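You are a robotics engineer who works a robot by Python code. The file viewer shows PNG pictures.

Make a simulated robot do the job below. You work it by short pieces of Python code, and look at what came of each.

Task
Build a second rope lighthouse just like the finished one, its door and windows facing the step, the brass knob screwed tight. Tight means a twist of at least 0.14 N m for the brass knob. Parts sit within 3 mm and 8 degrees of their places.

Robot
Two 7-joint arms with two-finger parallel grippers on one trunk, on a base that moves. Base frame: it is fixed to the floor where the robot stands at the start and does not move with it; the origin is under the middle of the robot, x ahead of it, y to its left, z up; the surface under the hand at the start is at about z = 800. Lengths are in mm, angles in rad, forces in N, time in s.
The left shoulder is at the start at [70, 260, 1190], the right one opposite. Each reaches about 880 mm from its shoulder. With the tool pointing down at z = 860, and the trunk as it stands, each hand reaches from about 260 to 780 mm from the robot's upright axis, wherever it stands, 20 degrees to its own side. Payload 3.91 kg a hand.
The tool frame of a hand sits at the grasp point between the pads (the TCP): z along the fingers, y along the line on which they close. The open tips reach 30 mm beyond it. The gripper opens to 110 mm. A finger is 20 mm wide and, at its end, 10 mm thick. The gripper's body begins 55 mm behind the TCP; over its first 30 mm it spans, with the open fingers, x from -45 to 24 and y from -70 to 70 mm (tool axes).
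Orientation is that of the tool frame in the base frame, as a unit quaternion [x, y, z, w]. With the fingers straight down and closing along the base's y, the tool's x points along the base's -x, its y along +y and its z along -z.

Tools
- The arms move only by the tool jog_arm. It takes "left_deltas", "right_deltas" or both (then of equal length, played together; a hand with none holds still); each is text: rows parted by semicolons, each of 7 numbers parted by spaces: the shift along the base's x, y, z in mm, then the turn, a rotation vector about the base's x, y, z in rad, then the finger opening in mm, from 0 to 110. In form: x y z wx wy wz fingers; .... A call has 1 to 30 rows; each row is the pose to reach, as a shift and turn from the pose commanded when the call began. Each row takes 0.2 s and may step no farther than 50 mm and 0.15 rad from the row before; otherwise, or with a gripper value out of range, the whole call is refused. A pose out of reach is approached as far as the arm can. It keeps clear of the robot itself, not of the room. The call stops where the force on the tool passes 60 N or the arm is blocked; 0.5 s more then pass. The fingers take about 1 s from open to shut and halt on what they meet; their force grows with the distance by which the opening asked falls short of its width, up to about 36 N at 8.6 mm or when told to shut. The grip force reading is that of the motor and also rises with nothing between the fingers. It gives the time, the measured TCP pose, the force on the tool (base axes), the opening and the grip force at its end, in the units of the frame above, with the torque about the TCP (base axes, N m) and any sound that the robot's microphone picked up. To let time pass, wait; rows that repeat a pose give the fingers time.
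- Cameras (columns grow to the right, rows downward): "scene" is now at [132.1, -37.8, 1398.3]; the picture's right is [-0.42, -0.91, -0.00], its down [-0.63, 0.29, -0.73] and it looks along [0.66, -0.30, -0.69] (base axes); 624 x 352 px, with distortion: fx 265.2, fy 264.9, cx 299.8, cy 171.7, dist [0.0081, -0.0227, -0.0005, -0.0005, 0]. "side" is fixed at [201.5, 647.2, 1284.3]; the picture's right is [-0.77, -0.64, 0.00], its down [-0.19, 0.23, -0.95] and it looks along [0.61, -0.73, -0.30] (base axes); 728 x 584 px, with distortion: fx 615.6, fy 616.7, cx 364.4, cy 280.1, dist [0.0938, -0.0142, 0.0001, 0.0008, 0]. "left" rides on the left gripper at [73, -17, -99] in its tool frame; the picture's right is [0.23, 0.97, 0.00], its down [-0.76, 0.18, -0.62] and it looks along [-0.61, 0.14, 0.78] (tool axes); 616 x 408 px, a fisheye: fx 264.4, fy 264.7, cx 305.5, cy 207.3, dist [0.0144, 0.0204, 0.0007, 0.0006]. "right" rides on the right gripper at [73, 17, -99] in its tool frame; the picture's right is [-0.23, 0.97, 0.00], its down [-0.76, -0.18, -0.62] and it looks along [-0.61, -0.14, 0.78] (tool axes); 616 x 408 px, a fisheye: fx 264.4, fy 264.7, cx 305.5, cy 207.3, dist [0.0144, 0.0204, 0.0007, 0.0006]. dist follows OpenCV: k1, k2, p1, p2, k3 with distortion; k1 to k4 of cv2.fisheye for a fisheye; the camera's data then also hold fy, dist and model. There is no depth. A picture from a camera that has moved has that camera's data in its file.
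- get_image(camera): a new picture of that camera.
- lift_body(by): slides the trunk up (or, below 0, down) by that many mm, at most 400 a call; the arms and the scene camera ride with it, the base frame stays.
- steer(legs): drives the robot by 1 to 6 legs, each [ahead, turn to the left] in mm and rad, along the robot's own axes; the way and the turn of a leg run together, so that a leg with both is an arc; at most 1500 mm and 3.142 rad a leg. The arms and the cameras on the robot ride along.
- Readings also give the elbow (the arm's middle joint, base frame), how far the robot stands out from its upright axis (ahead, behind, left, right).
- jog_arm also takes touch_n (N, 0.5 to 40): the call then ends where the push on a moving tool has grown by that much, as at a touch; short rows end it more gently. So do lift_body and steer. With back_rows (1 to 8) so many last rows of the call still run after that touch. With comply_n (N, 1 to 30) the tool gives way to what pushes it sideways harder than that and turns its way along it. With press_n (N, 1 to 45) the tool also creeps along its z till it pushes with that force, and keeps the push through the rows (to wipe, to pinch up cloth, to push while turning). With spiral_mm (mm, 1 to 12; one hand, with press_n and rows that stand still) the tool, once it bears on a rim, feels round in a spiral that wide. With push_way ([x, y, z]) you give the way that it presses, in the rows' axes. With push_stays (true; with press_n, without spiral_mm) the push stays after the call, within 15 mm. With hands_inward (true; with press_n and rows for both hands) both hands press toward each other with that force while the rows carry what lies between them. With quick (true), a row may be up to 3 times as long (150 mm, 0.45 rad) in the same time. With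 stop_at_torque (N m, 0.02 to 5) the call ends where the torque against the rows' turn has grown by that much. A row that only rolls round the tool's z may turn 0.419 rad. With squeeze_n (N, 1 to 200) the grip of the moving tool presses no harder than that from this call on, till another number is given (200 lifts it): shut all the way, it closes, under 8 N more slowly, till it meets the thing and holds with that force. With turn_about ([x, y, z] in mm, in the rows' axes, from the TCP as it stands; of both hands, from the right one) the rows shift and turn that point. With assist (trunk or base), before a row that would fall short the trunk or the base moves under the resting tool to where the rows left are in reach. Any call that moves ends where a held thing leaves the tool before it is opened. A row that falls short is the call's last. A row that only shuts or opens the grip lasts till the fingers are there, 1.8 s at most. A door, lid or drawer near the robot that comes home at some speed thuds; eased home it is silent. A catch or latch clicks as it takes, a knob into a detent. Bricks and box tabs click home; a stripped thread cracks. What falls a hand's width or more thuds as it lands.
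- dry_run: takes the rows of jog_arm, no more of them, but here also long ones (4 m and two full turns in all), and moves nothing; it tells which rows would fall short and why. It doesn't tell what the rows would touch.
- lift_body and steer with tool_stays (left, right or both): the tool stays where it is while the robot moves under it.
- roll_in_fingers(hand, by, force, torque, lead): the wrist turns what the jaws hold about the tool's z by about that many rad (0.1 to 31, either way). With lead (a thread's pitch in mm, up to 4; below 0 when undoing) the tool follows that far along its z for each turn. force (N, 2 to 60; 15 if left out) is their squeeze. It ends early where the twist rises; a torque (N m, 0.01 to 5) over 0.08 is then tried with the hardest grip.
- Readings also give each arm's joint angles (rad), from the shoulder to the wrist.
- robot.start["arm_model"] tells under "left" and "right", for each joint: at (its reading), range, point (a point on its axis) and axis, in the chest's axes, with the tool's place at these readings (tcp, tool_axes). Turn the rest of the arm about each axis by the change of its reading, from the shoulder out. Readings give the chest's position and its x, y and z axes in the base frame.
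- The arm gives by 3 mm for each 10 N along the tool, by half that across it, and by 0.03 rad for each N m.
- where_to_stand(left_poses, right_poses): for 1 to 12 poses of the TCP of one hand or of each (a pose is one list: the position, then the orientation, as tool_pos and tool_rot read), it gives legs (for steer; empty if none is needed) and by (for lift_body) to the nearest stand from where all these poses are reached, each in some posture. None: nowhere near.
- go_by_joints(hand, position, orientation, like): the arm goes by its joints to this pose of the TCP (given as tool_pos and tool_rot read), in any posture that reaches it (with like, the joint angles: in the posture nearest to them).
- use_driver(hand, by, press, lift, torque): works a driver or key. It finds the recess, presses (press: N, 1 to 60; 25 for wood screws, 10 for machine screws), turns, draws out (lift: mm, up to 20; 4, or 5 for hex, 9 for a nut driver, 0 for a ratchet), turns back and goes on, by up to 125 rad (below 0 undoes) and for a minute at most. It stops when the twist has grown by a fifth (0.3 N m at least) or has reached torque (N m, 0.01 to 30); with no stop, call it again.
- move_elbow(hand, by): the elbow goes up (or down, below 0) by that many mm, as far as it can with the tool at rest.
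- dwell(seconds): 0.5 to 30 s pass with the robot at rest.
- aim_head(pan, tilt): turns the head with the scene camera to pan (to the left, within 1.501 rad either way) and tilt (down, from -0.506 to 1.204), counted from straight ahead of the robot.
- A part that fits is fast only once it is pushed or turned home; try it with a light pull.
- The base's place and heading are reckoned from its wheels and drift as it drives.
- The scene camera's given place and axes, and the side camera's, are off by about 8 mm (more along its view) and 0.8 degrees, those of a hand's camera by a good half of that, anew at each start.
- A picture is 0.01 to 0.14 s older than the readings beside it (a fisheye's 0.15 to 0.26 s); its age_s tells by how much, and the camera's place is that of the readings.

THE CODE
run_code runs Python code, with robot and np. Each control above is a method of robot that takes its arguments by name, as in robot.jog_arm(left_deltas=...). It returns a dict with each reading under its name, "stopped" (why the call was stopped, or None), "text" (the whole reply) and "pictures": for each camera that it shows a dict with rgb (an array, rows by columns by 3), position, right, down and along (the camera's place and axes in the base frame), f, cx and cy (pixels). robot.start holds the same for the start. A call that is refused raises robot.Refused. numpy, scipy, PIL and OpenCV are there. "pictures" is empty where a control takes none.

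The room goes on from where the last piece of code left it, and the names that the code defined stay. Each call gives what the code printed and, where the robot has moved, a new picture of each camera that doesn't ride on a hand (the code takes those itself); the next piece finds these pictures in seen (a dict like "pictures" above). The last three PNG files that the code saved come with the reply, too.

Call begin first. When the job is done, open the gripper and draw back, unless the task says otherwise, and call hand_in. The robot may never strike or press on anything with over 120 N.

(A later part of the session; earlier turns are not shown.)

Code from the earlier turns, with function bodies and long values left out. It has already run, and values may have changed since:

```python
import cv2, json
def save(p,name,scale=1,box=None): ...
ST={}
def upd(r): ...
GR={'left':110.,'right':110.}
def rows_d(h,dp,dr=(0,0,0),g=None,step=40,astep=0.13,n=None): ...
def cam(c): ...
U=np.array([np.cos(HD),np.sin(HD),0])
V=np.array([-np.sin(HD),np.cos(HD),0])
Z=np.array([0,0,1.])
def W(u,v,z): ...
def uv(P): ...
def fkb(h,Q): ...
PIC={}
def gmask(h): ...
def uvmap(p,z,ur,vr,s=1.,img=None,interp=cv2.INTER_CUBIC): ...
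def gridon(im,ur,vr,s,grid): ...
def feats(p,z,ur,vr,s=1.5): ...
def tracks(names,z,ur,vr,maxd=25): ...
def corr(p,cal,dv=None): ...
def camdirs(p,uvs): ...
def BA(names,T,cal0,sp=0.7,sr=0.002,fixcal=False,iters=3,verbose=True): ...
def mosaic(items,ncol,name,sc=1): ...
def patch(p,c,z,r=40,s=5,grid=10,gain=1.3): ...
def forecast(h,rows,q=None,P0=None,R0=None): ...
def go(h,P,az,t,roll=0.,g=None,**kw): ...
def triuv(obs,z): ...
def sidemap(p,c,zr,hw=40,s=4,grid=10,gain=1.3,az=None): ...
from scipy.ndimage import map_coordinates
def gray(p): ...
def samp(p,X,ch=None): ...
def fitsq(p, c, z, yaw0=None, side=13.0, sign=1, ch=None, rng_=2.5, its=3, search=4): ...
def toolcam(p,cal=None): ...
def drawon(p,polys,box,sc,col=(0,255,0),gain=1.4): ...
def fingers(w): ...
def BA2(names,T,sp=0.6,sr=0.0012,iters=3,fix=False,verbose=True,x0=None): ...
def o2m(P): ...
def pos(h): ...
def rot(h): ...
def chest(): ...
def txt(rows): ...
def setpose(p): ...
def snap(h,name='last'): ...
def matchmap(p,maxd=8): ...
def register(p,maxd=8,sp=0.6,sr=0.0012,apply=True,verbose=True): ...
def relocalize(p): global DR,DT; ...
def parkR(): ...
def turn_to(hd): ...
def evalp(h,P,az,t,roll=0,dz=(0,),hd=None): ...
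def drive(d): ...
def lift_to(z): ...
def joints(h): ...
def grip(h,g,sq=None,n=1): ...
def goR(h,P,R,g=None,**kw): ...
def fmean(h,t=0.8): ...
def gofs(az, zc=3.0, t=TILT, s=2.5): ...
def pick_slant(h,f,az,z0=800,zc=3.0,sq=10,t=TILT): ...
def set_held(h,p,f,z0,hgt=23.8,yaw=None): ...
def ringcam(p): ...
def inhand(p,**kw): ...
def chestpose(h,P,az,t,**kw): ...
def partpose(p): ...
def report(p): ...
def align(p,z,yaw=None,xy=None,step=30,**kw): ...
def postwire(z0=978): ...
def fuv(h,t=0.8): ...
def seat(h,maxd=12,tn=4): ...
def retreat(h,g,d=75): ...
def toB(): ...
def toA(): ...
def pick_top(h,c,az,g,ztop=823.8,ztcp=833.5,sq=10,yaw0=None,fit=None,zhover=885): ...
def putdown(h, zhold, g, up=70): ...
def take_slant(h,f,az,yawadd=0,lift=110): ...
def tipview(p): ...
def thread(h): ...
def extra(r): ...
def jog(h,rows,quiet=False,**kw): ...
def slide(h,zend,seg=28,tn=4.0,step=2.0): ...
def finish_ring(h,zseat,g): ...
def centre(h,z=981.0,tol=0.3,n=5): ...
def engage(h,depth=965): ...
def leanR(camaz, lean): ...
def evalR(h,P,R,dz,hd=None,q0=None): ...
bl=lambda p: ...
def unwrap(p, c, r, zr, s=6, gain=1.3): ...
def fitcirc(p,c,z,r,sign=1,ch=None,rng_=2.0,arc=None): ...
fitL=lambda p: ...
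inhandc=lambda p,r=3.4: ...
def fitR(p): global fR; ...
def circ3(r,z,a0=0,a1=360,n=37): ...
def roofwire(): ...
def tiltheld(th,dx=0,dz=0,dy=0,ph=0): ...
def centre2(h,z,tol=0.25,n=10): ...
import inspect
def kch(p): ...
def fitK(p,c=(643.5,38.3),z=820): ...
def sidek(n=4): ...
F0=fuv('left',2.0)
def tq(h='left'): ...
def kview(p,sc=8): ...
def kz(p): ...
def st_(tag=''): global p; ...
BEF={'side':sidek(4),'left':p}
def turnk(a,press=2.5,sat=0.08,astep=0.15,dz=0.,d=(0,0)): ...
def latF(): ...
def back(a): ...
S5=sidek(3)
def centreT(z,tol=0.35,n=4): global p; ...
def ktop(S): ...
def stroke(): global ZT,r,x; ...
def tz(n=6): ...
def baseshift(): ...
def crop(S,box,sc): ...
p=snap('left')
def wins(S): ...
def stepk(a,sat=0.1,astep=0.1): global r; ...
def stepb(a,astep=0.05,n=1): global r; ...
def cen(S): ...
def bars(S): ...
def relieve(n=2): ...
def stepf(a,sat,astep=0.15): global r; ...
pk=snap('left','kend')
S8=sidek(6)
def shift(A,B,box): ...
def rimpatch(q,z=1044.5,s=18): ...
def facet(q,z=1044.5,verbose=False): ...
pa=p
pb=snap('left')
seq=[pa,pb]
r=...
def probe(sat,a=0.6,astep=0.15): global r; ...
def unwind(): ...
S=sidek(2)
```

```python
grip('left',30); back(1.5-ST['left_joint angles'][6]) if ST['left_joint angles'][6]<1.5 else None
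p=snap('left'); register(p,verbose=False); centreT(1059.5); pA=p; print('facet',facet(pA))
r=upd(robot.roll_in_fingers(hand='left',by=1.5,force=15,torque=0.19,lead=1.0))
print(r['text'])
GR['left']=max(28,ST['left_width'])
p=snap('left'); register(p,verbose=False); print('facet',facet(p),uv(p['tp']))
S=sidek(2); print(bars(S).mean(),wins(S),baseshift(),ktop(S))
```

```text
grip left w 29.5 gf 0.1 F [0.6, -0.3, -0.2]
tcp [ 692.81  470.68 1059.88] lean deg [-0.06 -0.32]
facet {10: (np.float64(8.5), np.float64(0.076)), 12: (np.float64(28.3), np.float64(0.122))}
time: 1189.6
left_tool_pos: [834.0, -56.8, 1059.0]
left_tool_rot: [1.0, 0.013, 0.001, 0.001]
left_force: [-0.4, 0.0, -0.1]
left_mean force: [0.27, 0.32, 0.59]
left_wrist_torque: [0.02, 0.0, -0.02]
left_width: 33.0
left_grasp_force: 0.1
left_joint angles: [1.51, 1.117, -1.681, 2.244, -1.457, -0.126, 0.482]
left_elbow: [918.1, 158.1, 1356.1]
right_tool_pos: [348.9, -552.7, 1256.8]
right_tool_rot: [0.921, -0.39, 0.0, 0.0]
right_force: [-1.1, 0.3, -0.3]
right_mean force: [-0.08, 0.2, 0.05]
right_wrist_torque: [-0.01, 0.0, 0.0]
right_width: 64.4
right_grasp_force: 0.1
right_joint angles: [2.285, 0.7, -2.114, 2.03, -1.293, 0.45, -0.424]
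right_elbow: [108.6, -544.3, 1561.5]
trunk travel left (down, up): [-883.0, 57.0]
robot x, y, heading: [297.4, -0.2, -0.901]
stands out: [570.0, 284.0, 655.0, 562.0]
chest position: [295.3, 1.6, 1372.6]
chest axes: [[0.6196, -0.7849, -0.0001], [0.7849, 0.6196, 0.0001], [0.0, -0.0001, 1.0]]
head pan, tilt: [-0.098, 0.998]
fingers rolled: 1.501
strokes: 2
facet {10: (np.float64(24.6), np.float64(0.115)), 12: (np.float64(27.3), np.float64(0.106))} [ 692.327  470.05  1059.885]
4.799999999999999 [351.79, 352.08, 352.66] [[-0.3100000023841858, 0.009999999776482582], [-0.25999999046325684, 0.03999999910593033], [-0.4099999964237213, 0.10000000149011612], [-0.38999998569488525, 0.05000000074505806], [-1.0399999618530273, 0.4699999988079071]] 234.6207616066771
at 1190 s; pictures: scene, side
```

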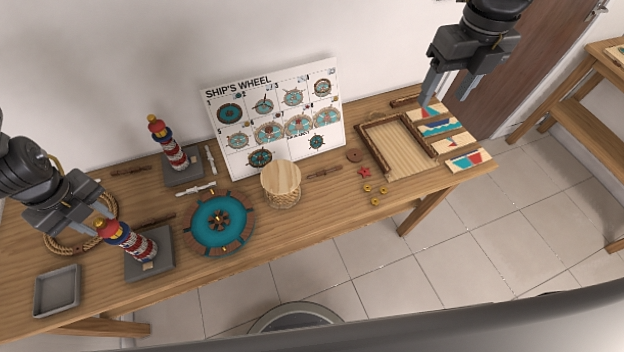

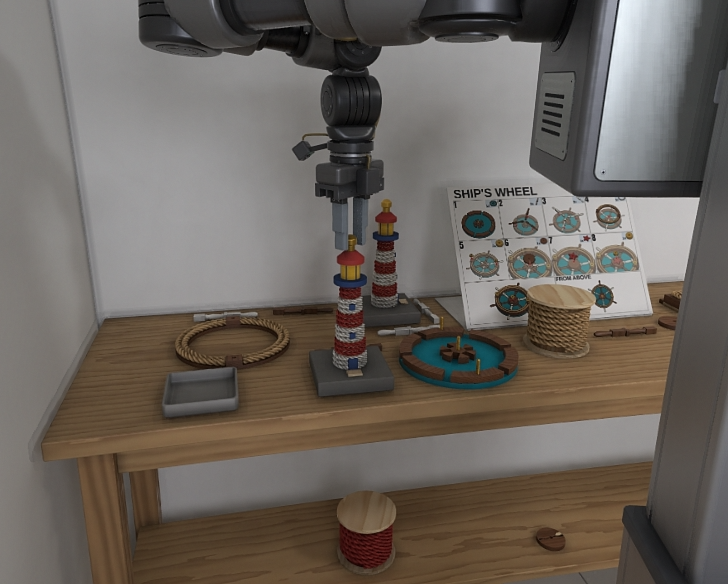

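```python
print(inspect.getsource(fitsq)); print(list(PIC.keys()))
sd=cam('side'); S9=sidek(8)
from scipy.signal import find_peaks
def lant(S,y0,y1,x0,x1):
    y=(S[y0:y1,:,0]-S[y0:y1,:,2]).mean(0); g=S[y0:y1,:,0].mean(0)
    xf=np.arange(x0,x1,0.02); yi=map_coordinates(y,[xf],order=1); th=(y[x0:x0+2].mean()+np.median(y[x0+6:x1-6]))/2; i=np.where(yi>th)[0]; l,r_=xf[i[0]],xf[i[-1]]
    gi=map_coordinates(g,[xf],order=3); pk,_=find_peaks(-gi,prominence=12); b=xf[pk]; b=b[(b>l+0.8)&(b<r_-0.8)]
    c=(l+r_)/2
    # the radius that puts the two bars 60 deg apart
    from scipy.optimize import brentq
    R_=brentq(lambda R:np.degrees(np.arcsin((b[1]-c)/R)-np.arcsin((b[0]-c)/R))-60,max(abs(b-c))+0.01,20)
    a=np.degrees(np.arcsin((b-c)/R_)); return round(c,2),round((r_-l)/2,2),round(R_,2),a.round(1),a.mean().round(1)
print('new',lant(S9,267,277,336,365),'before',lant(BEF['side'],267,277,336,365))
print('model',lant(S9,225,233,374,399))
mosaic([patch(p,(958.5,347.6),826,r=90,s=4,grid=20,gain=1.5),patch(p,(692.3,469.5),826,r=90,s=4,grid=20,gain=1.5)],2,'a.png')
save(p,'b.png',1.5)
```

```text
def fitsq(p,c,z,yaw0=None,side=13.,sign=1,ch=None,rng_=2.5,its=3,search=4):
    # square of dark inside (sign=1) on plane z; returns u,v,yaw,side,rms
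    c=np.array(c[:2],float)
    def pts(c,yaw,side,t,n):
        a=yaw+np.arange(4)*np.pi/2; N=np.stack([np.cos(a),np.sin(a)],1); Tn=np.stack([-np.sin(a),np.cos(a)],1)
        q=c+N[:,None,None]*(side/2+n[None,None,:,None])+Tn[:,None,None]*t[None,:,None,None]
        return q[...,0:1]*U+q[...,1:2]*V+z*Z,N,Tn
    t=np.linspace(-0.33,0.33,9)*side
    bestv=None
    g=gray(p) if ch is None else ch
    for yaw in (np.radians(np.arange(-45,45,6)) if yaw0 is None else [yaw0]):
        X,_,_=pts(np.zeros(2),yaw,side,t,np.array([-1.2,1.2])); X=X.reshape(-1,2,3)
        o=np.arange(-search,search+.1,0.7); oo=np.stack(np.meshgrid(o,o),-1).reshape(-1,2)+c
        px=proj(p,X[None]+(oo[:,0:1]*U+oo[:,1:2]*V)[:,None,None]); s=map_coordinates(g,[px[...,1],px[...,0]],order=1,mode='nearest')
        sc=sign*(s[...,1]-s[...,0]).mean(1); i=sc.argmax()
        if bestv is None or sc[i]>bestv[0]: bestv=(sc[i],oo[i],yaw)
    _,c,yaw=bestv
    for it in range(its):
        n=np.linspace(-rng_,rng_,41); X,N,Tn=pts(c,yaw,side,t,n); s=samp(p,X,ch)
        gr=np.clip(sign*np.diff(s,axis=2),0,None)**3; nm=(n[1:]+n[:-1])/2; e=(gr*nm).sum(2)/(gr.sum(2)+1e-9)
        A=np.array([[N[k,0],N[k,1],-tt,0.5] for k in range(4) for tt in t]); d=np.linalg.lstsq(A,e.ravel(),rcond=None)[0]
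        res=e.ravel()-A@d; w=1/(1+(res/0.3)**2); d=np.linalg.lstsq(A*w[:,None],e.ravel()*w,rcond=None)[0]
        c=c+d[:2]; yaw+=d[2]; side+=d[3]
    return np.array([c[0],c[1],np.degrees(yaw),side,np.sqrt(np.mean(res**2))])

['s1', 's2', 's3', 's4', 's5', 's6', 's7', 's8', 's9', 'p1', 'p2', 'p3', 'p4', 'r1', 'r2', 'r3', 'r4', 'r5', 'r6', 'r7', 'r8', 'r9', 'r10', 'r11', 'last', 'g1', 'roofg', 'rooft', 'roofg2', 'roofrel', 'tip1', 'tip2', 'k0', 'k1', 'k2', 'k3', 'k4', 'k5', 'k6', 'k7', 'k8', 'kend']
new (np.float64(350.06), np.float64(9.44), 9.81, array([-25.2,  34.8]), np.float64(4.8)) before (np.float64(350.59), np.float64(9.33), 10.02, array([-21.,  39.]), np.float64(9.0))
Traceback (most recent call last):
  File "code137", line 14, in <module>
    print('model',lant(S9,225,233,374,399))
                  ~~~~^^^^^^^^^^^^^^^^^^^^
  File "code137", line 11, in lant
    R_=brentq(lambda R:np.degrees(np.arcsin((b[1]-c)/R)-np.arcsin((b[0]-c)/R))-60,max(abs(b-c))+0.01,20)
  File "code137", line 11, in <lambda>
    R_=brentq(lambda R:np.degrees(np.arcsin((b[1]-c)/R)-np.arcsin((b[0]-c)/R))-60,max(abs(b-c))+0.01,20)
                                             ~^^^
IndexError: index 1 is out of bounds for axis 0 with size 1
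at 1190 s; pictures: none, as the robot has not moved
```

```python
print(S9[225:233,374:399,0].mean(0).round()); print((S9[225:233,374:399,0]-S9[225:233,374:399,2]).mean(0).round())
mosaic([patch(p,(958.5,347.6),826,r=90,s=4,grid=20,gain=1.5),patch(p,(692.3,469.5),826,r=90,s=4,grid=20,gain=1.5)],2,'a.png')
save(p,'b.png',1.5)
```

```text
[ 93.  88.  88.  91.  95.  80.  43.  90.  92.  96.  98. 101. 101.  71.  83. 110. 112. 111. 100.  89. 101. 104. 107. 112. 119.]
[ 4.  4.  6. 14. 27. 34. 39. 53. 67. 73. 75. 73. 63. 52. 58. 74. 84. 79. 58. 29.  9.  3.  2.  3.  4.]
at 1190 s; pictures: a.png, b.png
```

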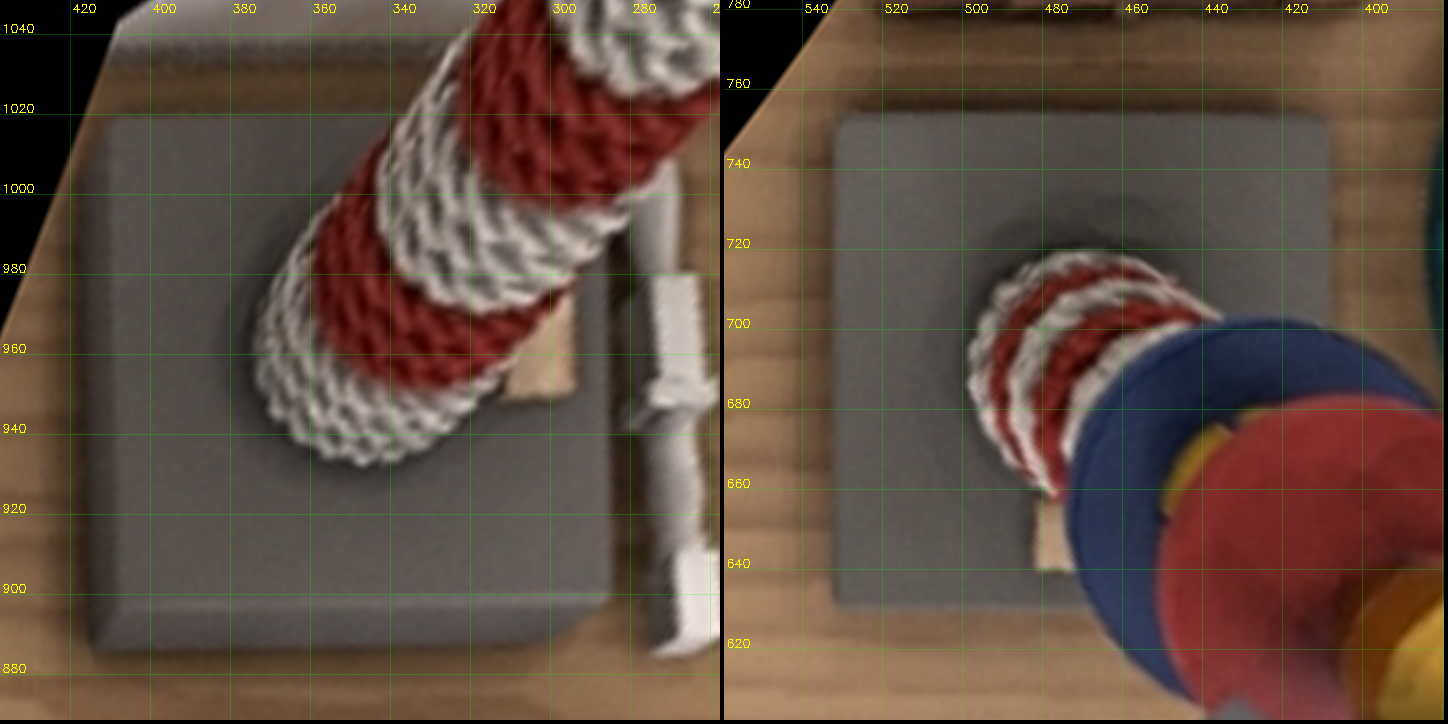

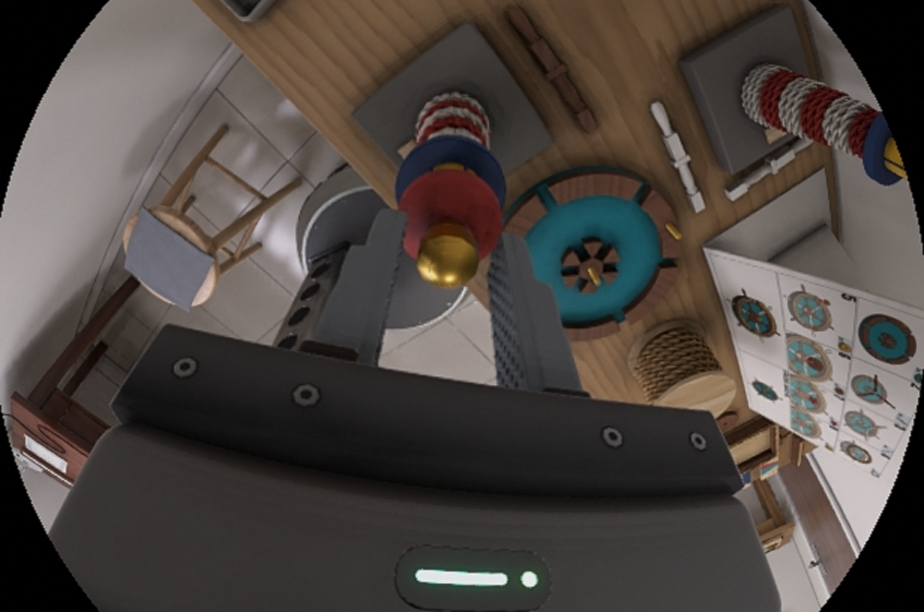

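```python
def ref():
    global p
    grip('left',32); q=ST['left_joint angles'][6]
    if q<2.2: back(2.25-q)
    p=snap('left'); register(p,verbose=False); centreT(1059.3,tol=0.5,n=2)
    S=sidek(4); print('  REF facet',facet(p)[12],'knob',shift(S5,S,(343,229,358,247)),'roof',shift(S5,S,(334,250,364,266)),'lantern',lant(S,267,277,336,365)[-1],'win',wins(S),'base',shift(S5,S,(305,368,400,402)))
    return p
def hard(a,astep):
    global r
    grip('left',0,200); relieve(1)
    r=jog('left',rows_d('left',(0,0,-0.1),(0,0,-a),astep=astep),quiet=True,stop_at_torque=0.33); print('  end Tz',ST['left_wrist_torque'][2],'F',uv(np.array(ST['left_force'])).round(1))
RP=[ref()]
for k in range(2):
    hard(1.0,0.25); RP.append(ref())
mosaic([rimpatch(q) for q in RP],3,'a.png')
```

```text
grip left w 32.1 gf 0.1 F [0.0, 0.2, -0.8]
tcp [ 692.66  468.89 1059.47] lean deg [-0.29  0.14]
  REF facet (np.float64(1.0), np.float64(0.107)) knob [-0.25  2.35] roof [-0.39  0.61] lantern 4.8 win [351.8, 352.09, 352.68] base [-0.37  0.02]
grip left w 20.7 gf 35.7 F [1.2, 0.1, -0.4]
F [1.1 1.6 0.8]
  end Tz 0.13 F [-0.9  0.4 -0.1]
grip left w 32.5 gf 0.1 F [0.3, 0.0, 0.8]
tcp [ 692.55  469.85 1059.37] lean deg [-0.01 -0.17]
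  REF facet (np.float64(24.0), np.float64(0.127)) knob [-0.24  2.35] roof [-0.38  0.59] lantern 3.9 win [351.74, 352.08, 352.54] base [-0.5   0.04]
grip left w 20.5 gf 36.0 F [2.0, -0.7, -0.1]
F [2.1 1.6 1.4]
  end Tz 0.15 F [0.3 1.2 1.2]
grip left w 31.3 gf 0.0 F [0.5, 0.3, 0.0]
tcp [ 692.38  469.26 1059.66] lean deg [-0.18 -0.02]
  REF facet (np.float64(19.4), np.float64(0.093)) knob [-0.22  2.4 ] roof [-0.42  0.64] lantern 2.1 win [351.74, 352.08, 352.57] base [-0.5   0.01]
at 1214 s; pictures: scene, side, a.png
```

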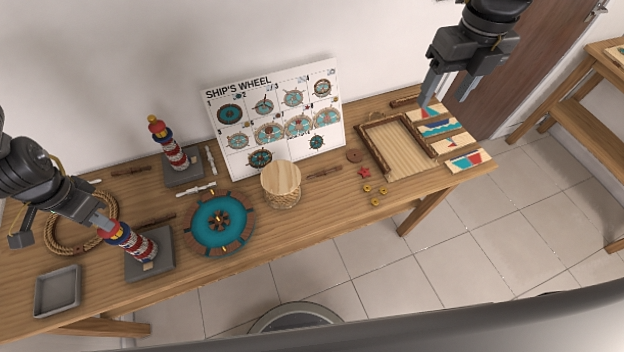

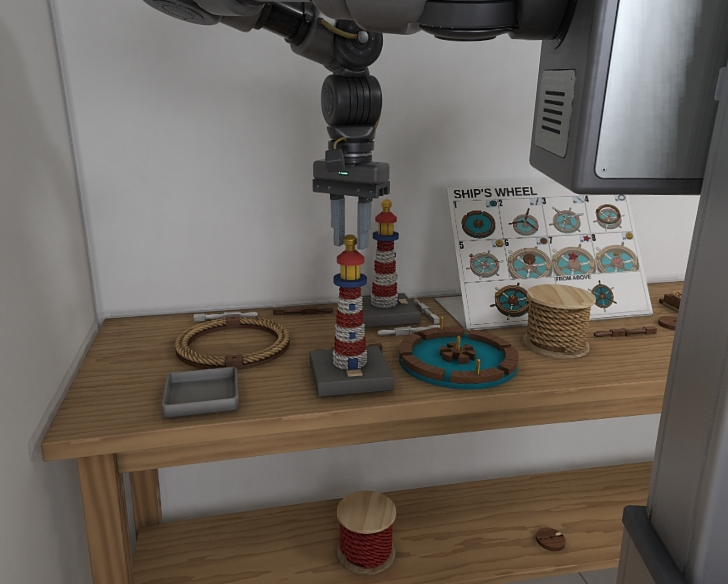

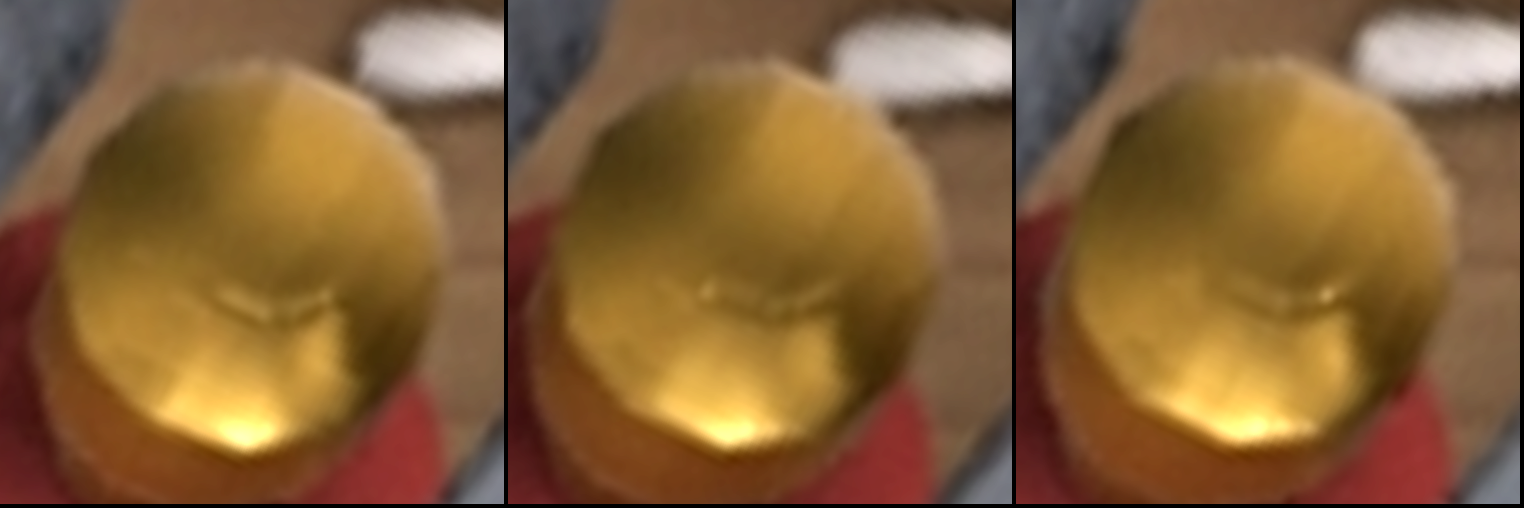

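```python
def state(tag=''):
    S=sidek(2); 
    try: L=lant(S,267,277,336,365)[-1]
    except Exception: L=None
    print(tag,'q7',ST['left_joint angles'][6],'lantern',L,'win',wins(S),'roof',shift(S5,S,(334,255,364,266)),'base',shift(S5,S,(305,368,400,402))); return L
back(-3.6); p=snap('left'); 
grip('left',0,200); relieve(2)
for k in range(3):
    r=jog('left',rows_d('left',(0,0,0.05),(0,0,0.4),astep=0.2),quiet=True,stop_at_torque=0.33); print('end Tz',ST['left_wrist_torque'][2]); relieve(1); state()
```

```text
grip left w 20.9 gf 35.7 F [0.4, -0.3, 0.9]
F [1.3 1.  1.2]
end Tz -0.12
F [-0.3  1.   0.8]
 q7 -0.956 lantern 2.8 win [351.67, 352.06, 352.62] roof [-0.4   0.55] base [-0.37  0.19]
end Tz -0.14
F [0.8 3.1 1.4]
 q7 -0.552 lantern 3.8 win [351.71, 352.06, 352.6] roof [-0.39  0.56] base [-0.39  0.2 ]
end Tz -0.14
F [-1.   0.2  0.7]
 q7 -0.159 lantern 4.9 win [351.7, 352.08, 352.61] roof [-0.37  0.58] base [-0.36  0.19]
at 1226 s; pictures: scene, side
```

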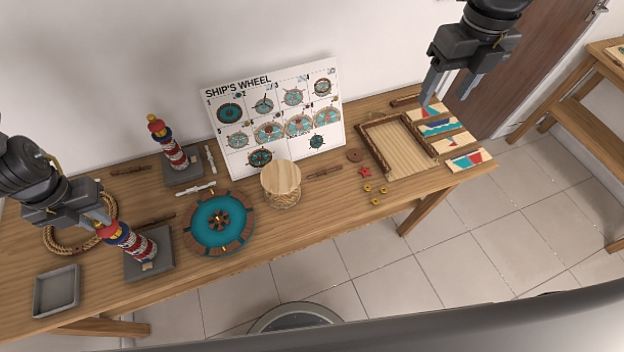

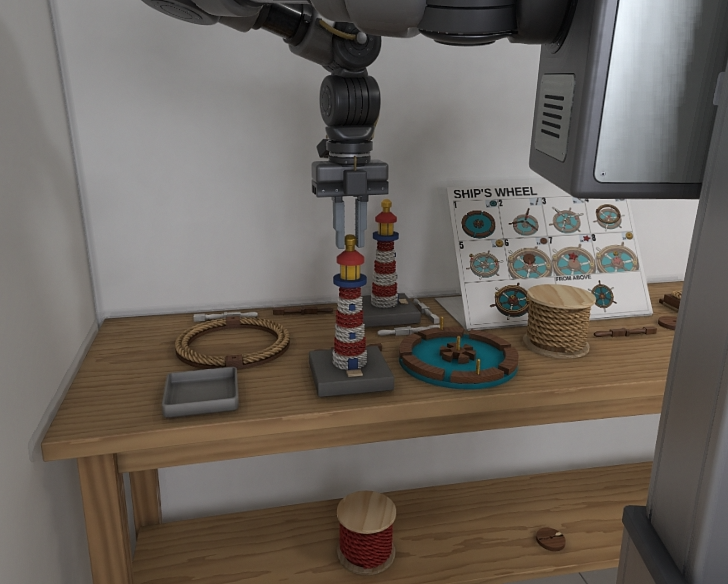

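```python
for k in range(6):
    r=jog('left',rows_d('left',(0,0,0.05),(0,0,0.36),n=18),quiet=True,stop_at_torque=0.33); print('end Tz',ST['left_wrist_torque'][2]); relieve(1); L=state()
    if r['stopped'] or L is None or L>18.5 or ST['left_joint angles'][6]>2.3: break
```

```text
end Tz -0.03
F [-1.4  2.4  0.4]
 q7 0.197 lantern 9.0 win [351.97, 352.47, 353.05] roof [-0.18  0.62] base [0.05 0.25]
end Tz -0.1
F [-0.4  0.2  1.1]
 q7 0.564 lantern 11.2 win [352.02, 352.5, 353.04] roof [-0.17  0.59] base [0.05 0.26]
end Tz -0.09
F [-2.9  0.8  0.8]
 q7 0.923 lantern 14.5 win [352.01, 352.47, 353.09] roof [-0.15  0.47] base [0.05 0.22]
end Tz -0.08
F [-2.4  0.7  0.6]
 q7 1.281 lantern 16.2 win [352.03, 352.43, 353.05] roof [-0.21  0.22] base [0.05 0.07]
end Tz -0.05
F [-2.6  0.6  0.2]
 q7 1.646 lantern 16.8 win [352.03, 352.48, 353.08] roof [-0.15  0.32] base [0.08 0.22]
end Tz -0.07
F [-0.3  0.3  1. ]
 q7 2.007 lantern 17.3 win [352.01, 352.52, 353.08] roof [-0.13  0.28] base [0.1  0.25]
at 1256 s; pictures: scene, side
```

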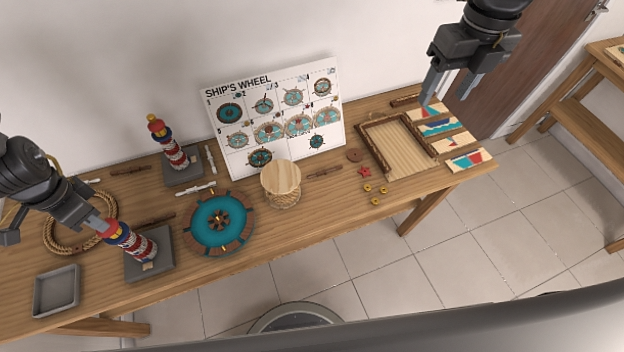

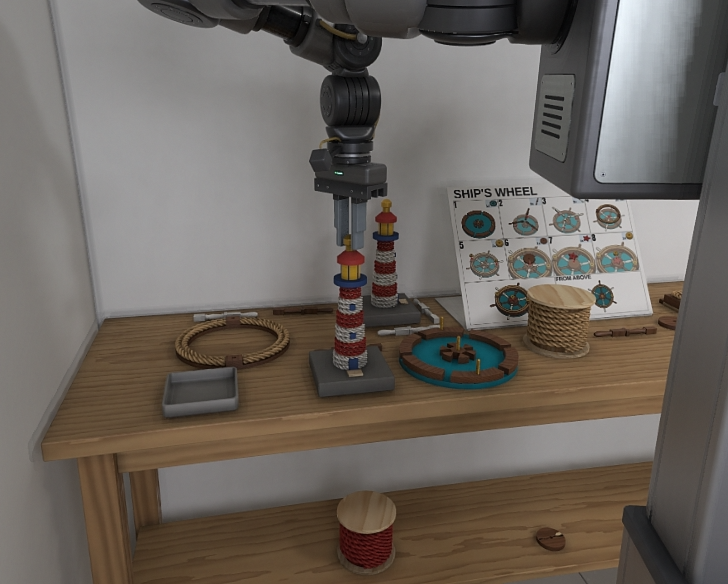

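```python
r=jog('left',rows_d('left',(0,0,-0.25),(0,0,-1.6),astep=0.32),quiet=True,stop_at_torque=0.33); print('end Tz',ST['left_wrist_torque'][2]); relieve(2); state()
r=jog('left',rows_d('left',(0,0,-0.25),(0,0,-2.2),astep=0.32),quiet=True,stop_at_torque=0.33); print('end Tz',ST['left_wrist_torque'][2]); state()
RP=[ref()]
```

```text
end Tz 0.07
F [0.  0.6 1. ]
 q7 0.419 lantern 15.7 win [352.02, 352.56, 353.07] roof [-0.12  0.43] base [0.12 0.18]
end Tz 0.14
 q7 -1.778 lantern 9.4 win [350.99, 351.38, 351.66] roof [-0.93  0.76] base [-1.48  0.52]
grip left w 31.5 gf 0.0 F [-0.3, 0.2, -0.3]
tcp [ 692.27  469.57 1059.03] lean deg [-0.25  0.29]
  REF facet (np.float64(27.9), np.float64(0.05)) knob [-0.78  2.49] roof [-0.99  0.82] lantern 9.1 win [351.04, 351.37, 351.69] base [-1.48  0.54]
at 1270 s; pictures: scene, side
```

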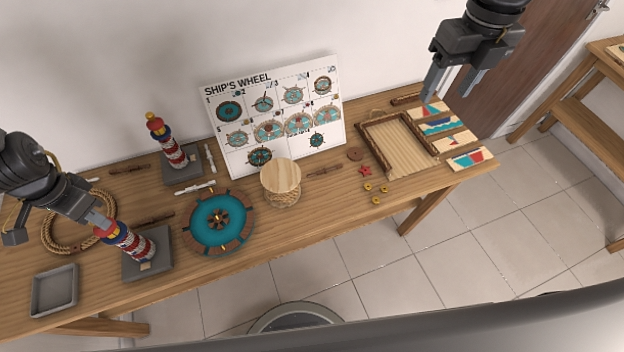

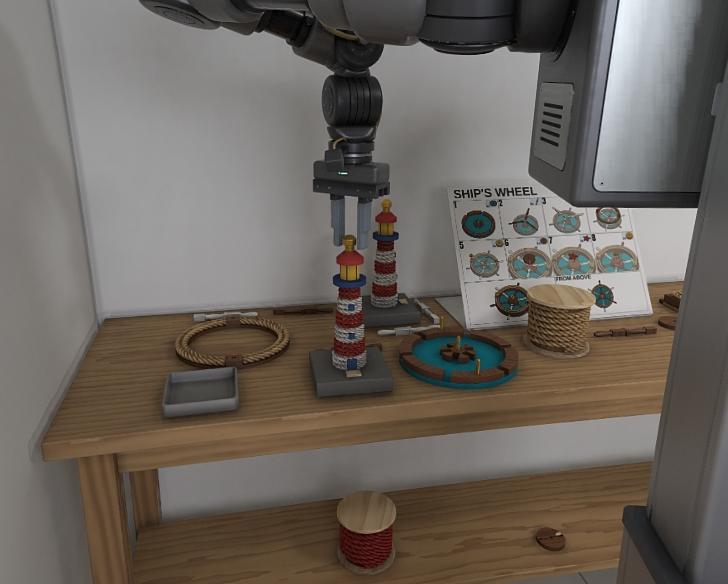

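```python
def facet2(q,z=1044.5):
    rgb=q['rgb'].astype(float); f=fitK(q,(692.0,470.8),z); c=f[:2]
    a=np.radians(np.arange(0,360,2.0)); N=np.stack([np.cos(a),np.sin(a)],1); n=np.linspace(-1.3,1.3,53); nm=(n[1:]+n[:-1])/2
    X=c+N[:,None]*(f[3]/2+n)[None,:,None]; X3=X[...,0:1]*U+X[...,1:2]*V+z*Z
    s=np.stack([samp(q,X3,np.sqrt(rgb[...,k]+5)) for k in range(3)],-1)
    g=np.linalg.norm(np.diff(s,axis=1),axis=2); e=((g**4)*nm).sum(1)/(g**4).sum(1); w=np.clip(g.max(1)/np.percentile(g.max(1),70),0,1)**2
    A=np.c_[tuple([np.ones(len(a))]+[fn(m*a) for m in (1,2,3,4,5,12) for fn in (np.cos,np.sin)])]
    ww=w.copy()
    for it in range(3):
        k=np.linalg.lstsq(A*ww[:,None],e*ww,rcond=None)[0]; res=e-A@k; ww=w/(1+(res/0.15)**2)
    return round(np.degrees(np.arctan2(k[-1],k[-2]))/12%30,1),round(np.hypot(k[-1],k[-2]),3),c.round(1)
for q in [pa,pA]+RP: print(facet2(q))
for q in (PIC['roofrel'],BEF['left'],RP[-1]):
    print(fitsq(q,(692.3,469.3),826,0.0,side=124,rng_=3.5,search=2).round(2))
mosaic([patch(q,(692.3,469.5),826,r=75,s=5,grid=10,gain=1.5) for q in (BEF['left'],RP[-1])],2,'a.png')
```

```text
(np.float64(23.5), np.float64(0.12), array([692.1, 471. ]))
(np.float64(29.8), np.float64(0.109), array([692.4, 470.9]))
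(np.float64(21.0), np.float64(0.118), array([691.2, 472.6]))
[695.43 464.14  -0.48 125.03   1.33]
[694.19 464.64  -0.04 123.04   1.07]
[692.55 466.88  -1.18 123.31   1.08]
at 1270 s; pictures: a.png
```

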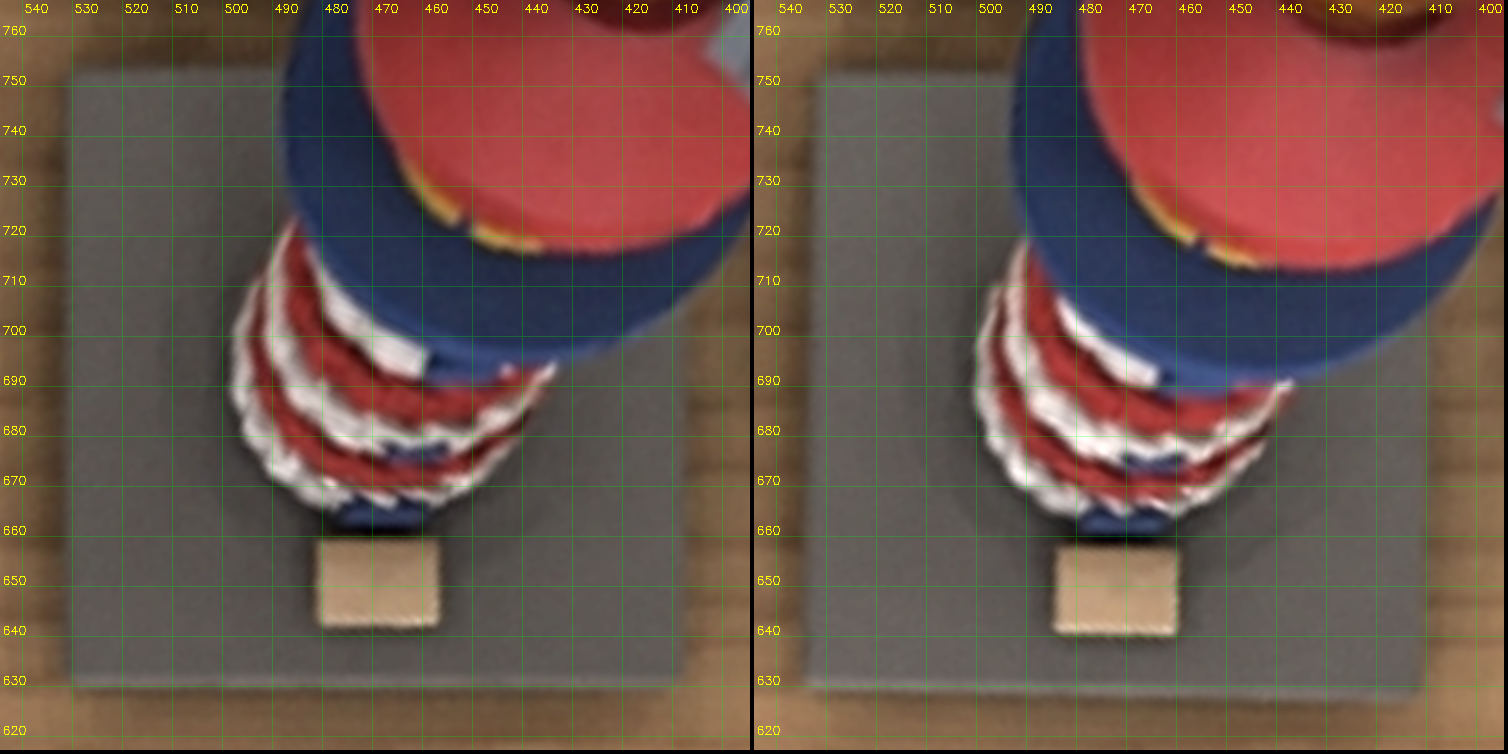

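```python
AX0=np.array([692.2,469.7]); AX=np.array([691.1,471.5])
p=snap('left'); register(p,verbose=False); centreT(1059.3,tol=0.4,n=4)
grip('left',0,200); relieve(2); state('gripped')
for k in range(4):
    r=jog('left',rows_d('left',W(0.3,-0.55,0),n=4),quiet=True); upd(robot.dwell(seconds=0.8)); F=uv(np.array(ST['left_mean force']))-F0
    print('F',F.round(1)); state()
    if np.hypot(*F[:2])>7: break
```

```text
tcp [ 691.26  471.33 1059.06] lean deg [-0.07 -0.01]
grip left w 20.9 gf 36.8 F [-0.7, -0.2, -0.4]
F [ 0.2 -0.   0.7]
gripped q7 2.248 lantern 8.8 win [351.04, 351.36, 351.68] roof [-0.91  0.81] base [-1.47  0.53]
F [ 0.  -0.2  0.6]
 q7 2.248 lantern 8.9 win [351.05, 351.39, 351.66] roof [-0.93  0.82] base [-1.49  0.57]
F [-0.4  0.5  1.2]
 q7 2.248 lantern 8.9 win [351.07, 351.37, 351.69] roof [-0.91  0.83] base [-1.48  0.54]
F [-0.9  3.   1.8]
 q7 2.25 lantern 9.3 win [351.05, 351.37, 351.65] roof [-0.9   0.84] base [-1.5   0.58]
F [-0.2  3.7  2. ]
 q7 2.255 lantern 10.7 win [351.19, 351.46, 351.7] roof [-0.62  0.71] base [-1.46  0.48]
at 1283 s; pictures: scene, side
```

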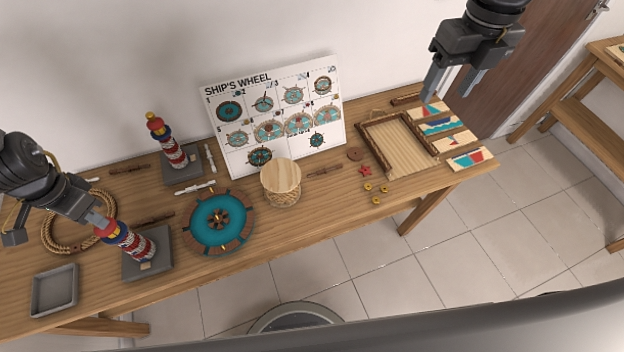

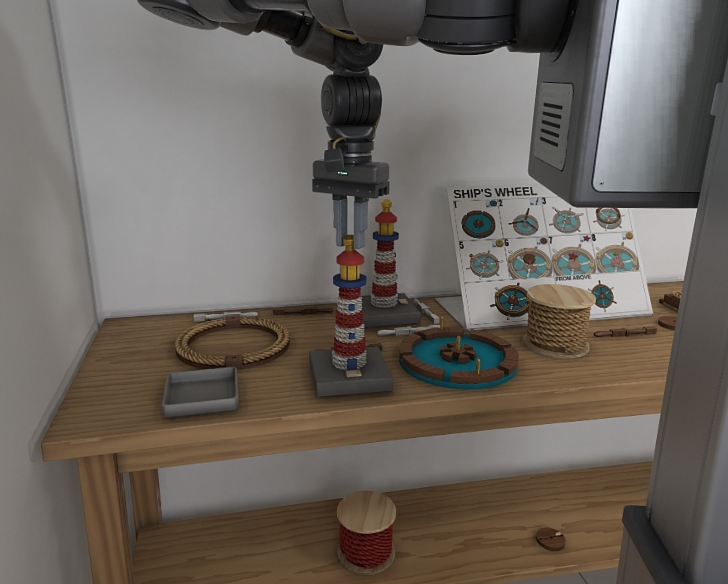

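```python
jog('left',rows_d('left',W(-0.5,1.1,0.2),n=5),quiet=True); relieve(3); state('relieved')
def ref(cz=1059.0):
    global p
    grip('left',32); q=ST['left_joint angles'][6]
    if q<2.2: back(2.25-q)
    p=snap('left'); register(p,verbose=False); centreT(cz,tol=0.4,n=3)
    S=sidek(4); print('  REF facet',facet2(p),'knob',shift(S5,S,(343,229,358,247)),'gallery',shift(S5,S,(331,272,368,290)),'ring3',shift(S5,S,(331,322,368,345)),'lantern',lant(S,267,277,336,365)[-1],'win',wins(S),'base',shift(S5,S,(305,368,400,402)))
    return p
def jerks(n,a=0.3,astep=0.15):
    global r
    grip('left',0,200); T=[]
    for i in range(n):
        relieve(1)
        r=jog('left',rows_d('left',(0,0,0),(0,0,-a),astep=astep),quiet=True,stop_at_torque=0.36); T.append(ST['left_wrist_torque'][2])
        if r['stopped']: break
    print('  end Tz',T)
RP=[ref()]
for k in range(2):
    jerks(2); RP.append(ref())
```

```text
F [-0.   0.5  1.2]
relieved q7 2.248 lantern 9.4 win [351.05, 351.37, 351.66] roof [-0.89  0.82] base [-1.48  0.53]
grip left w 32.4 gf 0.2 F [-0.2, -0.6, -0.6]
tcp [ 691.4   471.36 1058.89] lean deg [-0.14  0.  ]
  REF facet (np.float64(25.1), np.float64(0.14), array([690.2, 472.7])) knob [-0.75  2.57] gallery [-0.99  0.75] ring3 [-0.95  0.51] lantern 9.6 win [351.04, 351.36, 351.69] base [-1.51  0.53]
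grip left w 20.5 gf 35.8 F [-0.8, 1.0, -0.4]
F [-0.1 -0.3  0.3]
F [-0.9 -0.9  0.9]
  end Tz [0.12, 0.2]
grip left w 31.7 gf 0.0 F [0.0, 0.5, -0.8]
tcp [ 691.1   471.35 1058.95] lean deg [-0.04 -0.14]
  REF facet (np.float64(18.2), np.float64(0.161), array([689.1, 473.3])) knob [-1.63  2.74] gallery [-1.92  1.06] ring3 [-1.93  0.82] lantern 7.9 win [349.72, 350.19, 350.33] base [-3.1   0.86]
grip left w 20.5 gf 35.6 F [0.2, 0.4, 0.1]
F [-0.4  0.1  1. ]
F [-1.  -0.9  0.5]
  end Tz [0.18, 0.03]
grip left w 31.6 gf 0.0 F [0.2, -0.3, -0.3]
tcp [ 690.67  470.82 1058.6 ] lean deg [ 0.04 -0.29]
  REF facet (np.float64(5.7), np.float64(0.416), array([692.5, 469.9])) knob [-2.69  2.98] gallery [-3.32  1.3 ] ring3 [-3.24  1.24] lantern 7.9 win [348.02, 348.44, 348.56] base [-5.47  1.31]
at 1310 s; pictures: scene, side
```

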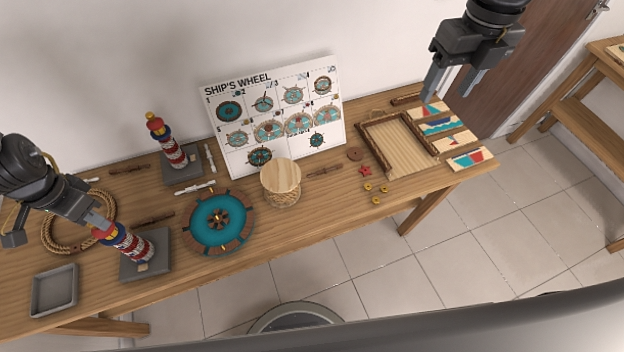

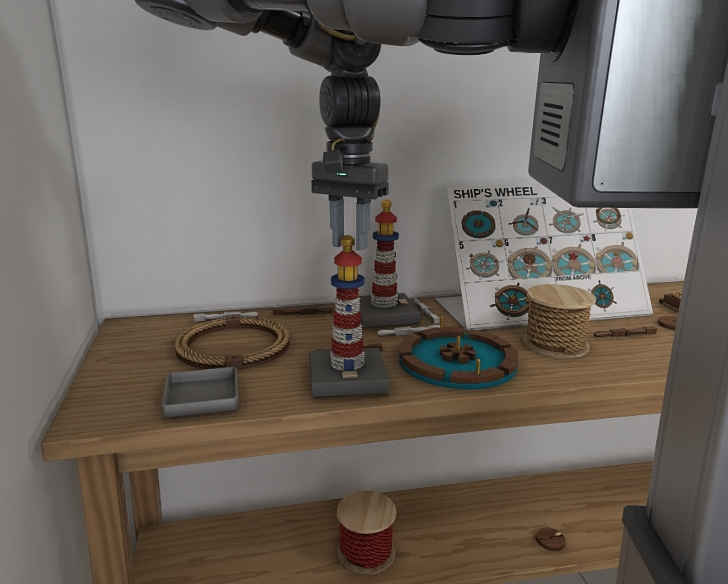

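```python
grip('left',50)
jog('left',rows_d('left',(0,0,60),step=15),quiet=True)
p=snap('left','b1'); register(p)
mosaic([patch(q,(692.3,469.5),826,r=80,s=4.5,grid=10,gain=1.5) for q in (PIC['tip2'],p)],2,'a.png')
print(ST['chest position'],ST['robot x, y, heading'])
```

```text
grip left w 49.5 gf 0.1 F [0.1, -0.2, 0.0]
reg n 50 inl 36 med 0.39 d uvz [-0.45 -0.71 -0.51] mrad [-0.4  1.9 -1.2]
[295.3, 3.5, 1359.3] [297.4, -0.2, -0.901]
at 1312 s; pictures: scene, side, a.png
```

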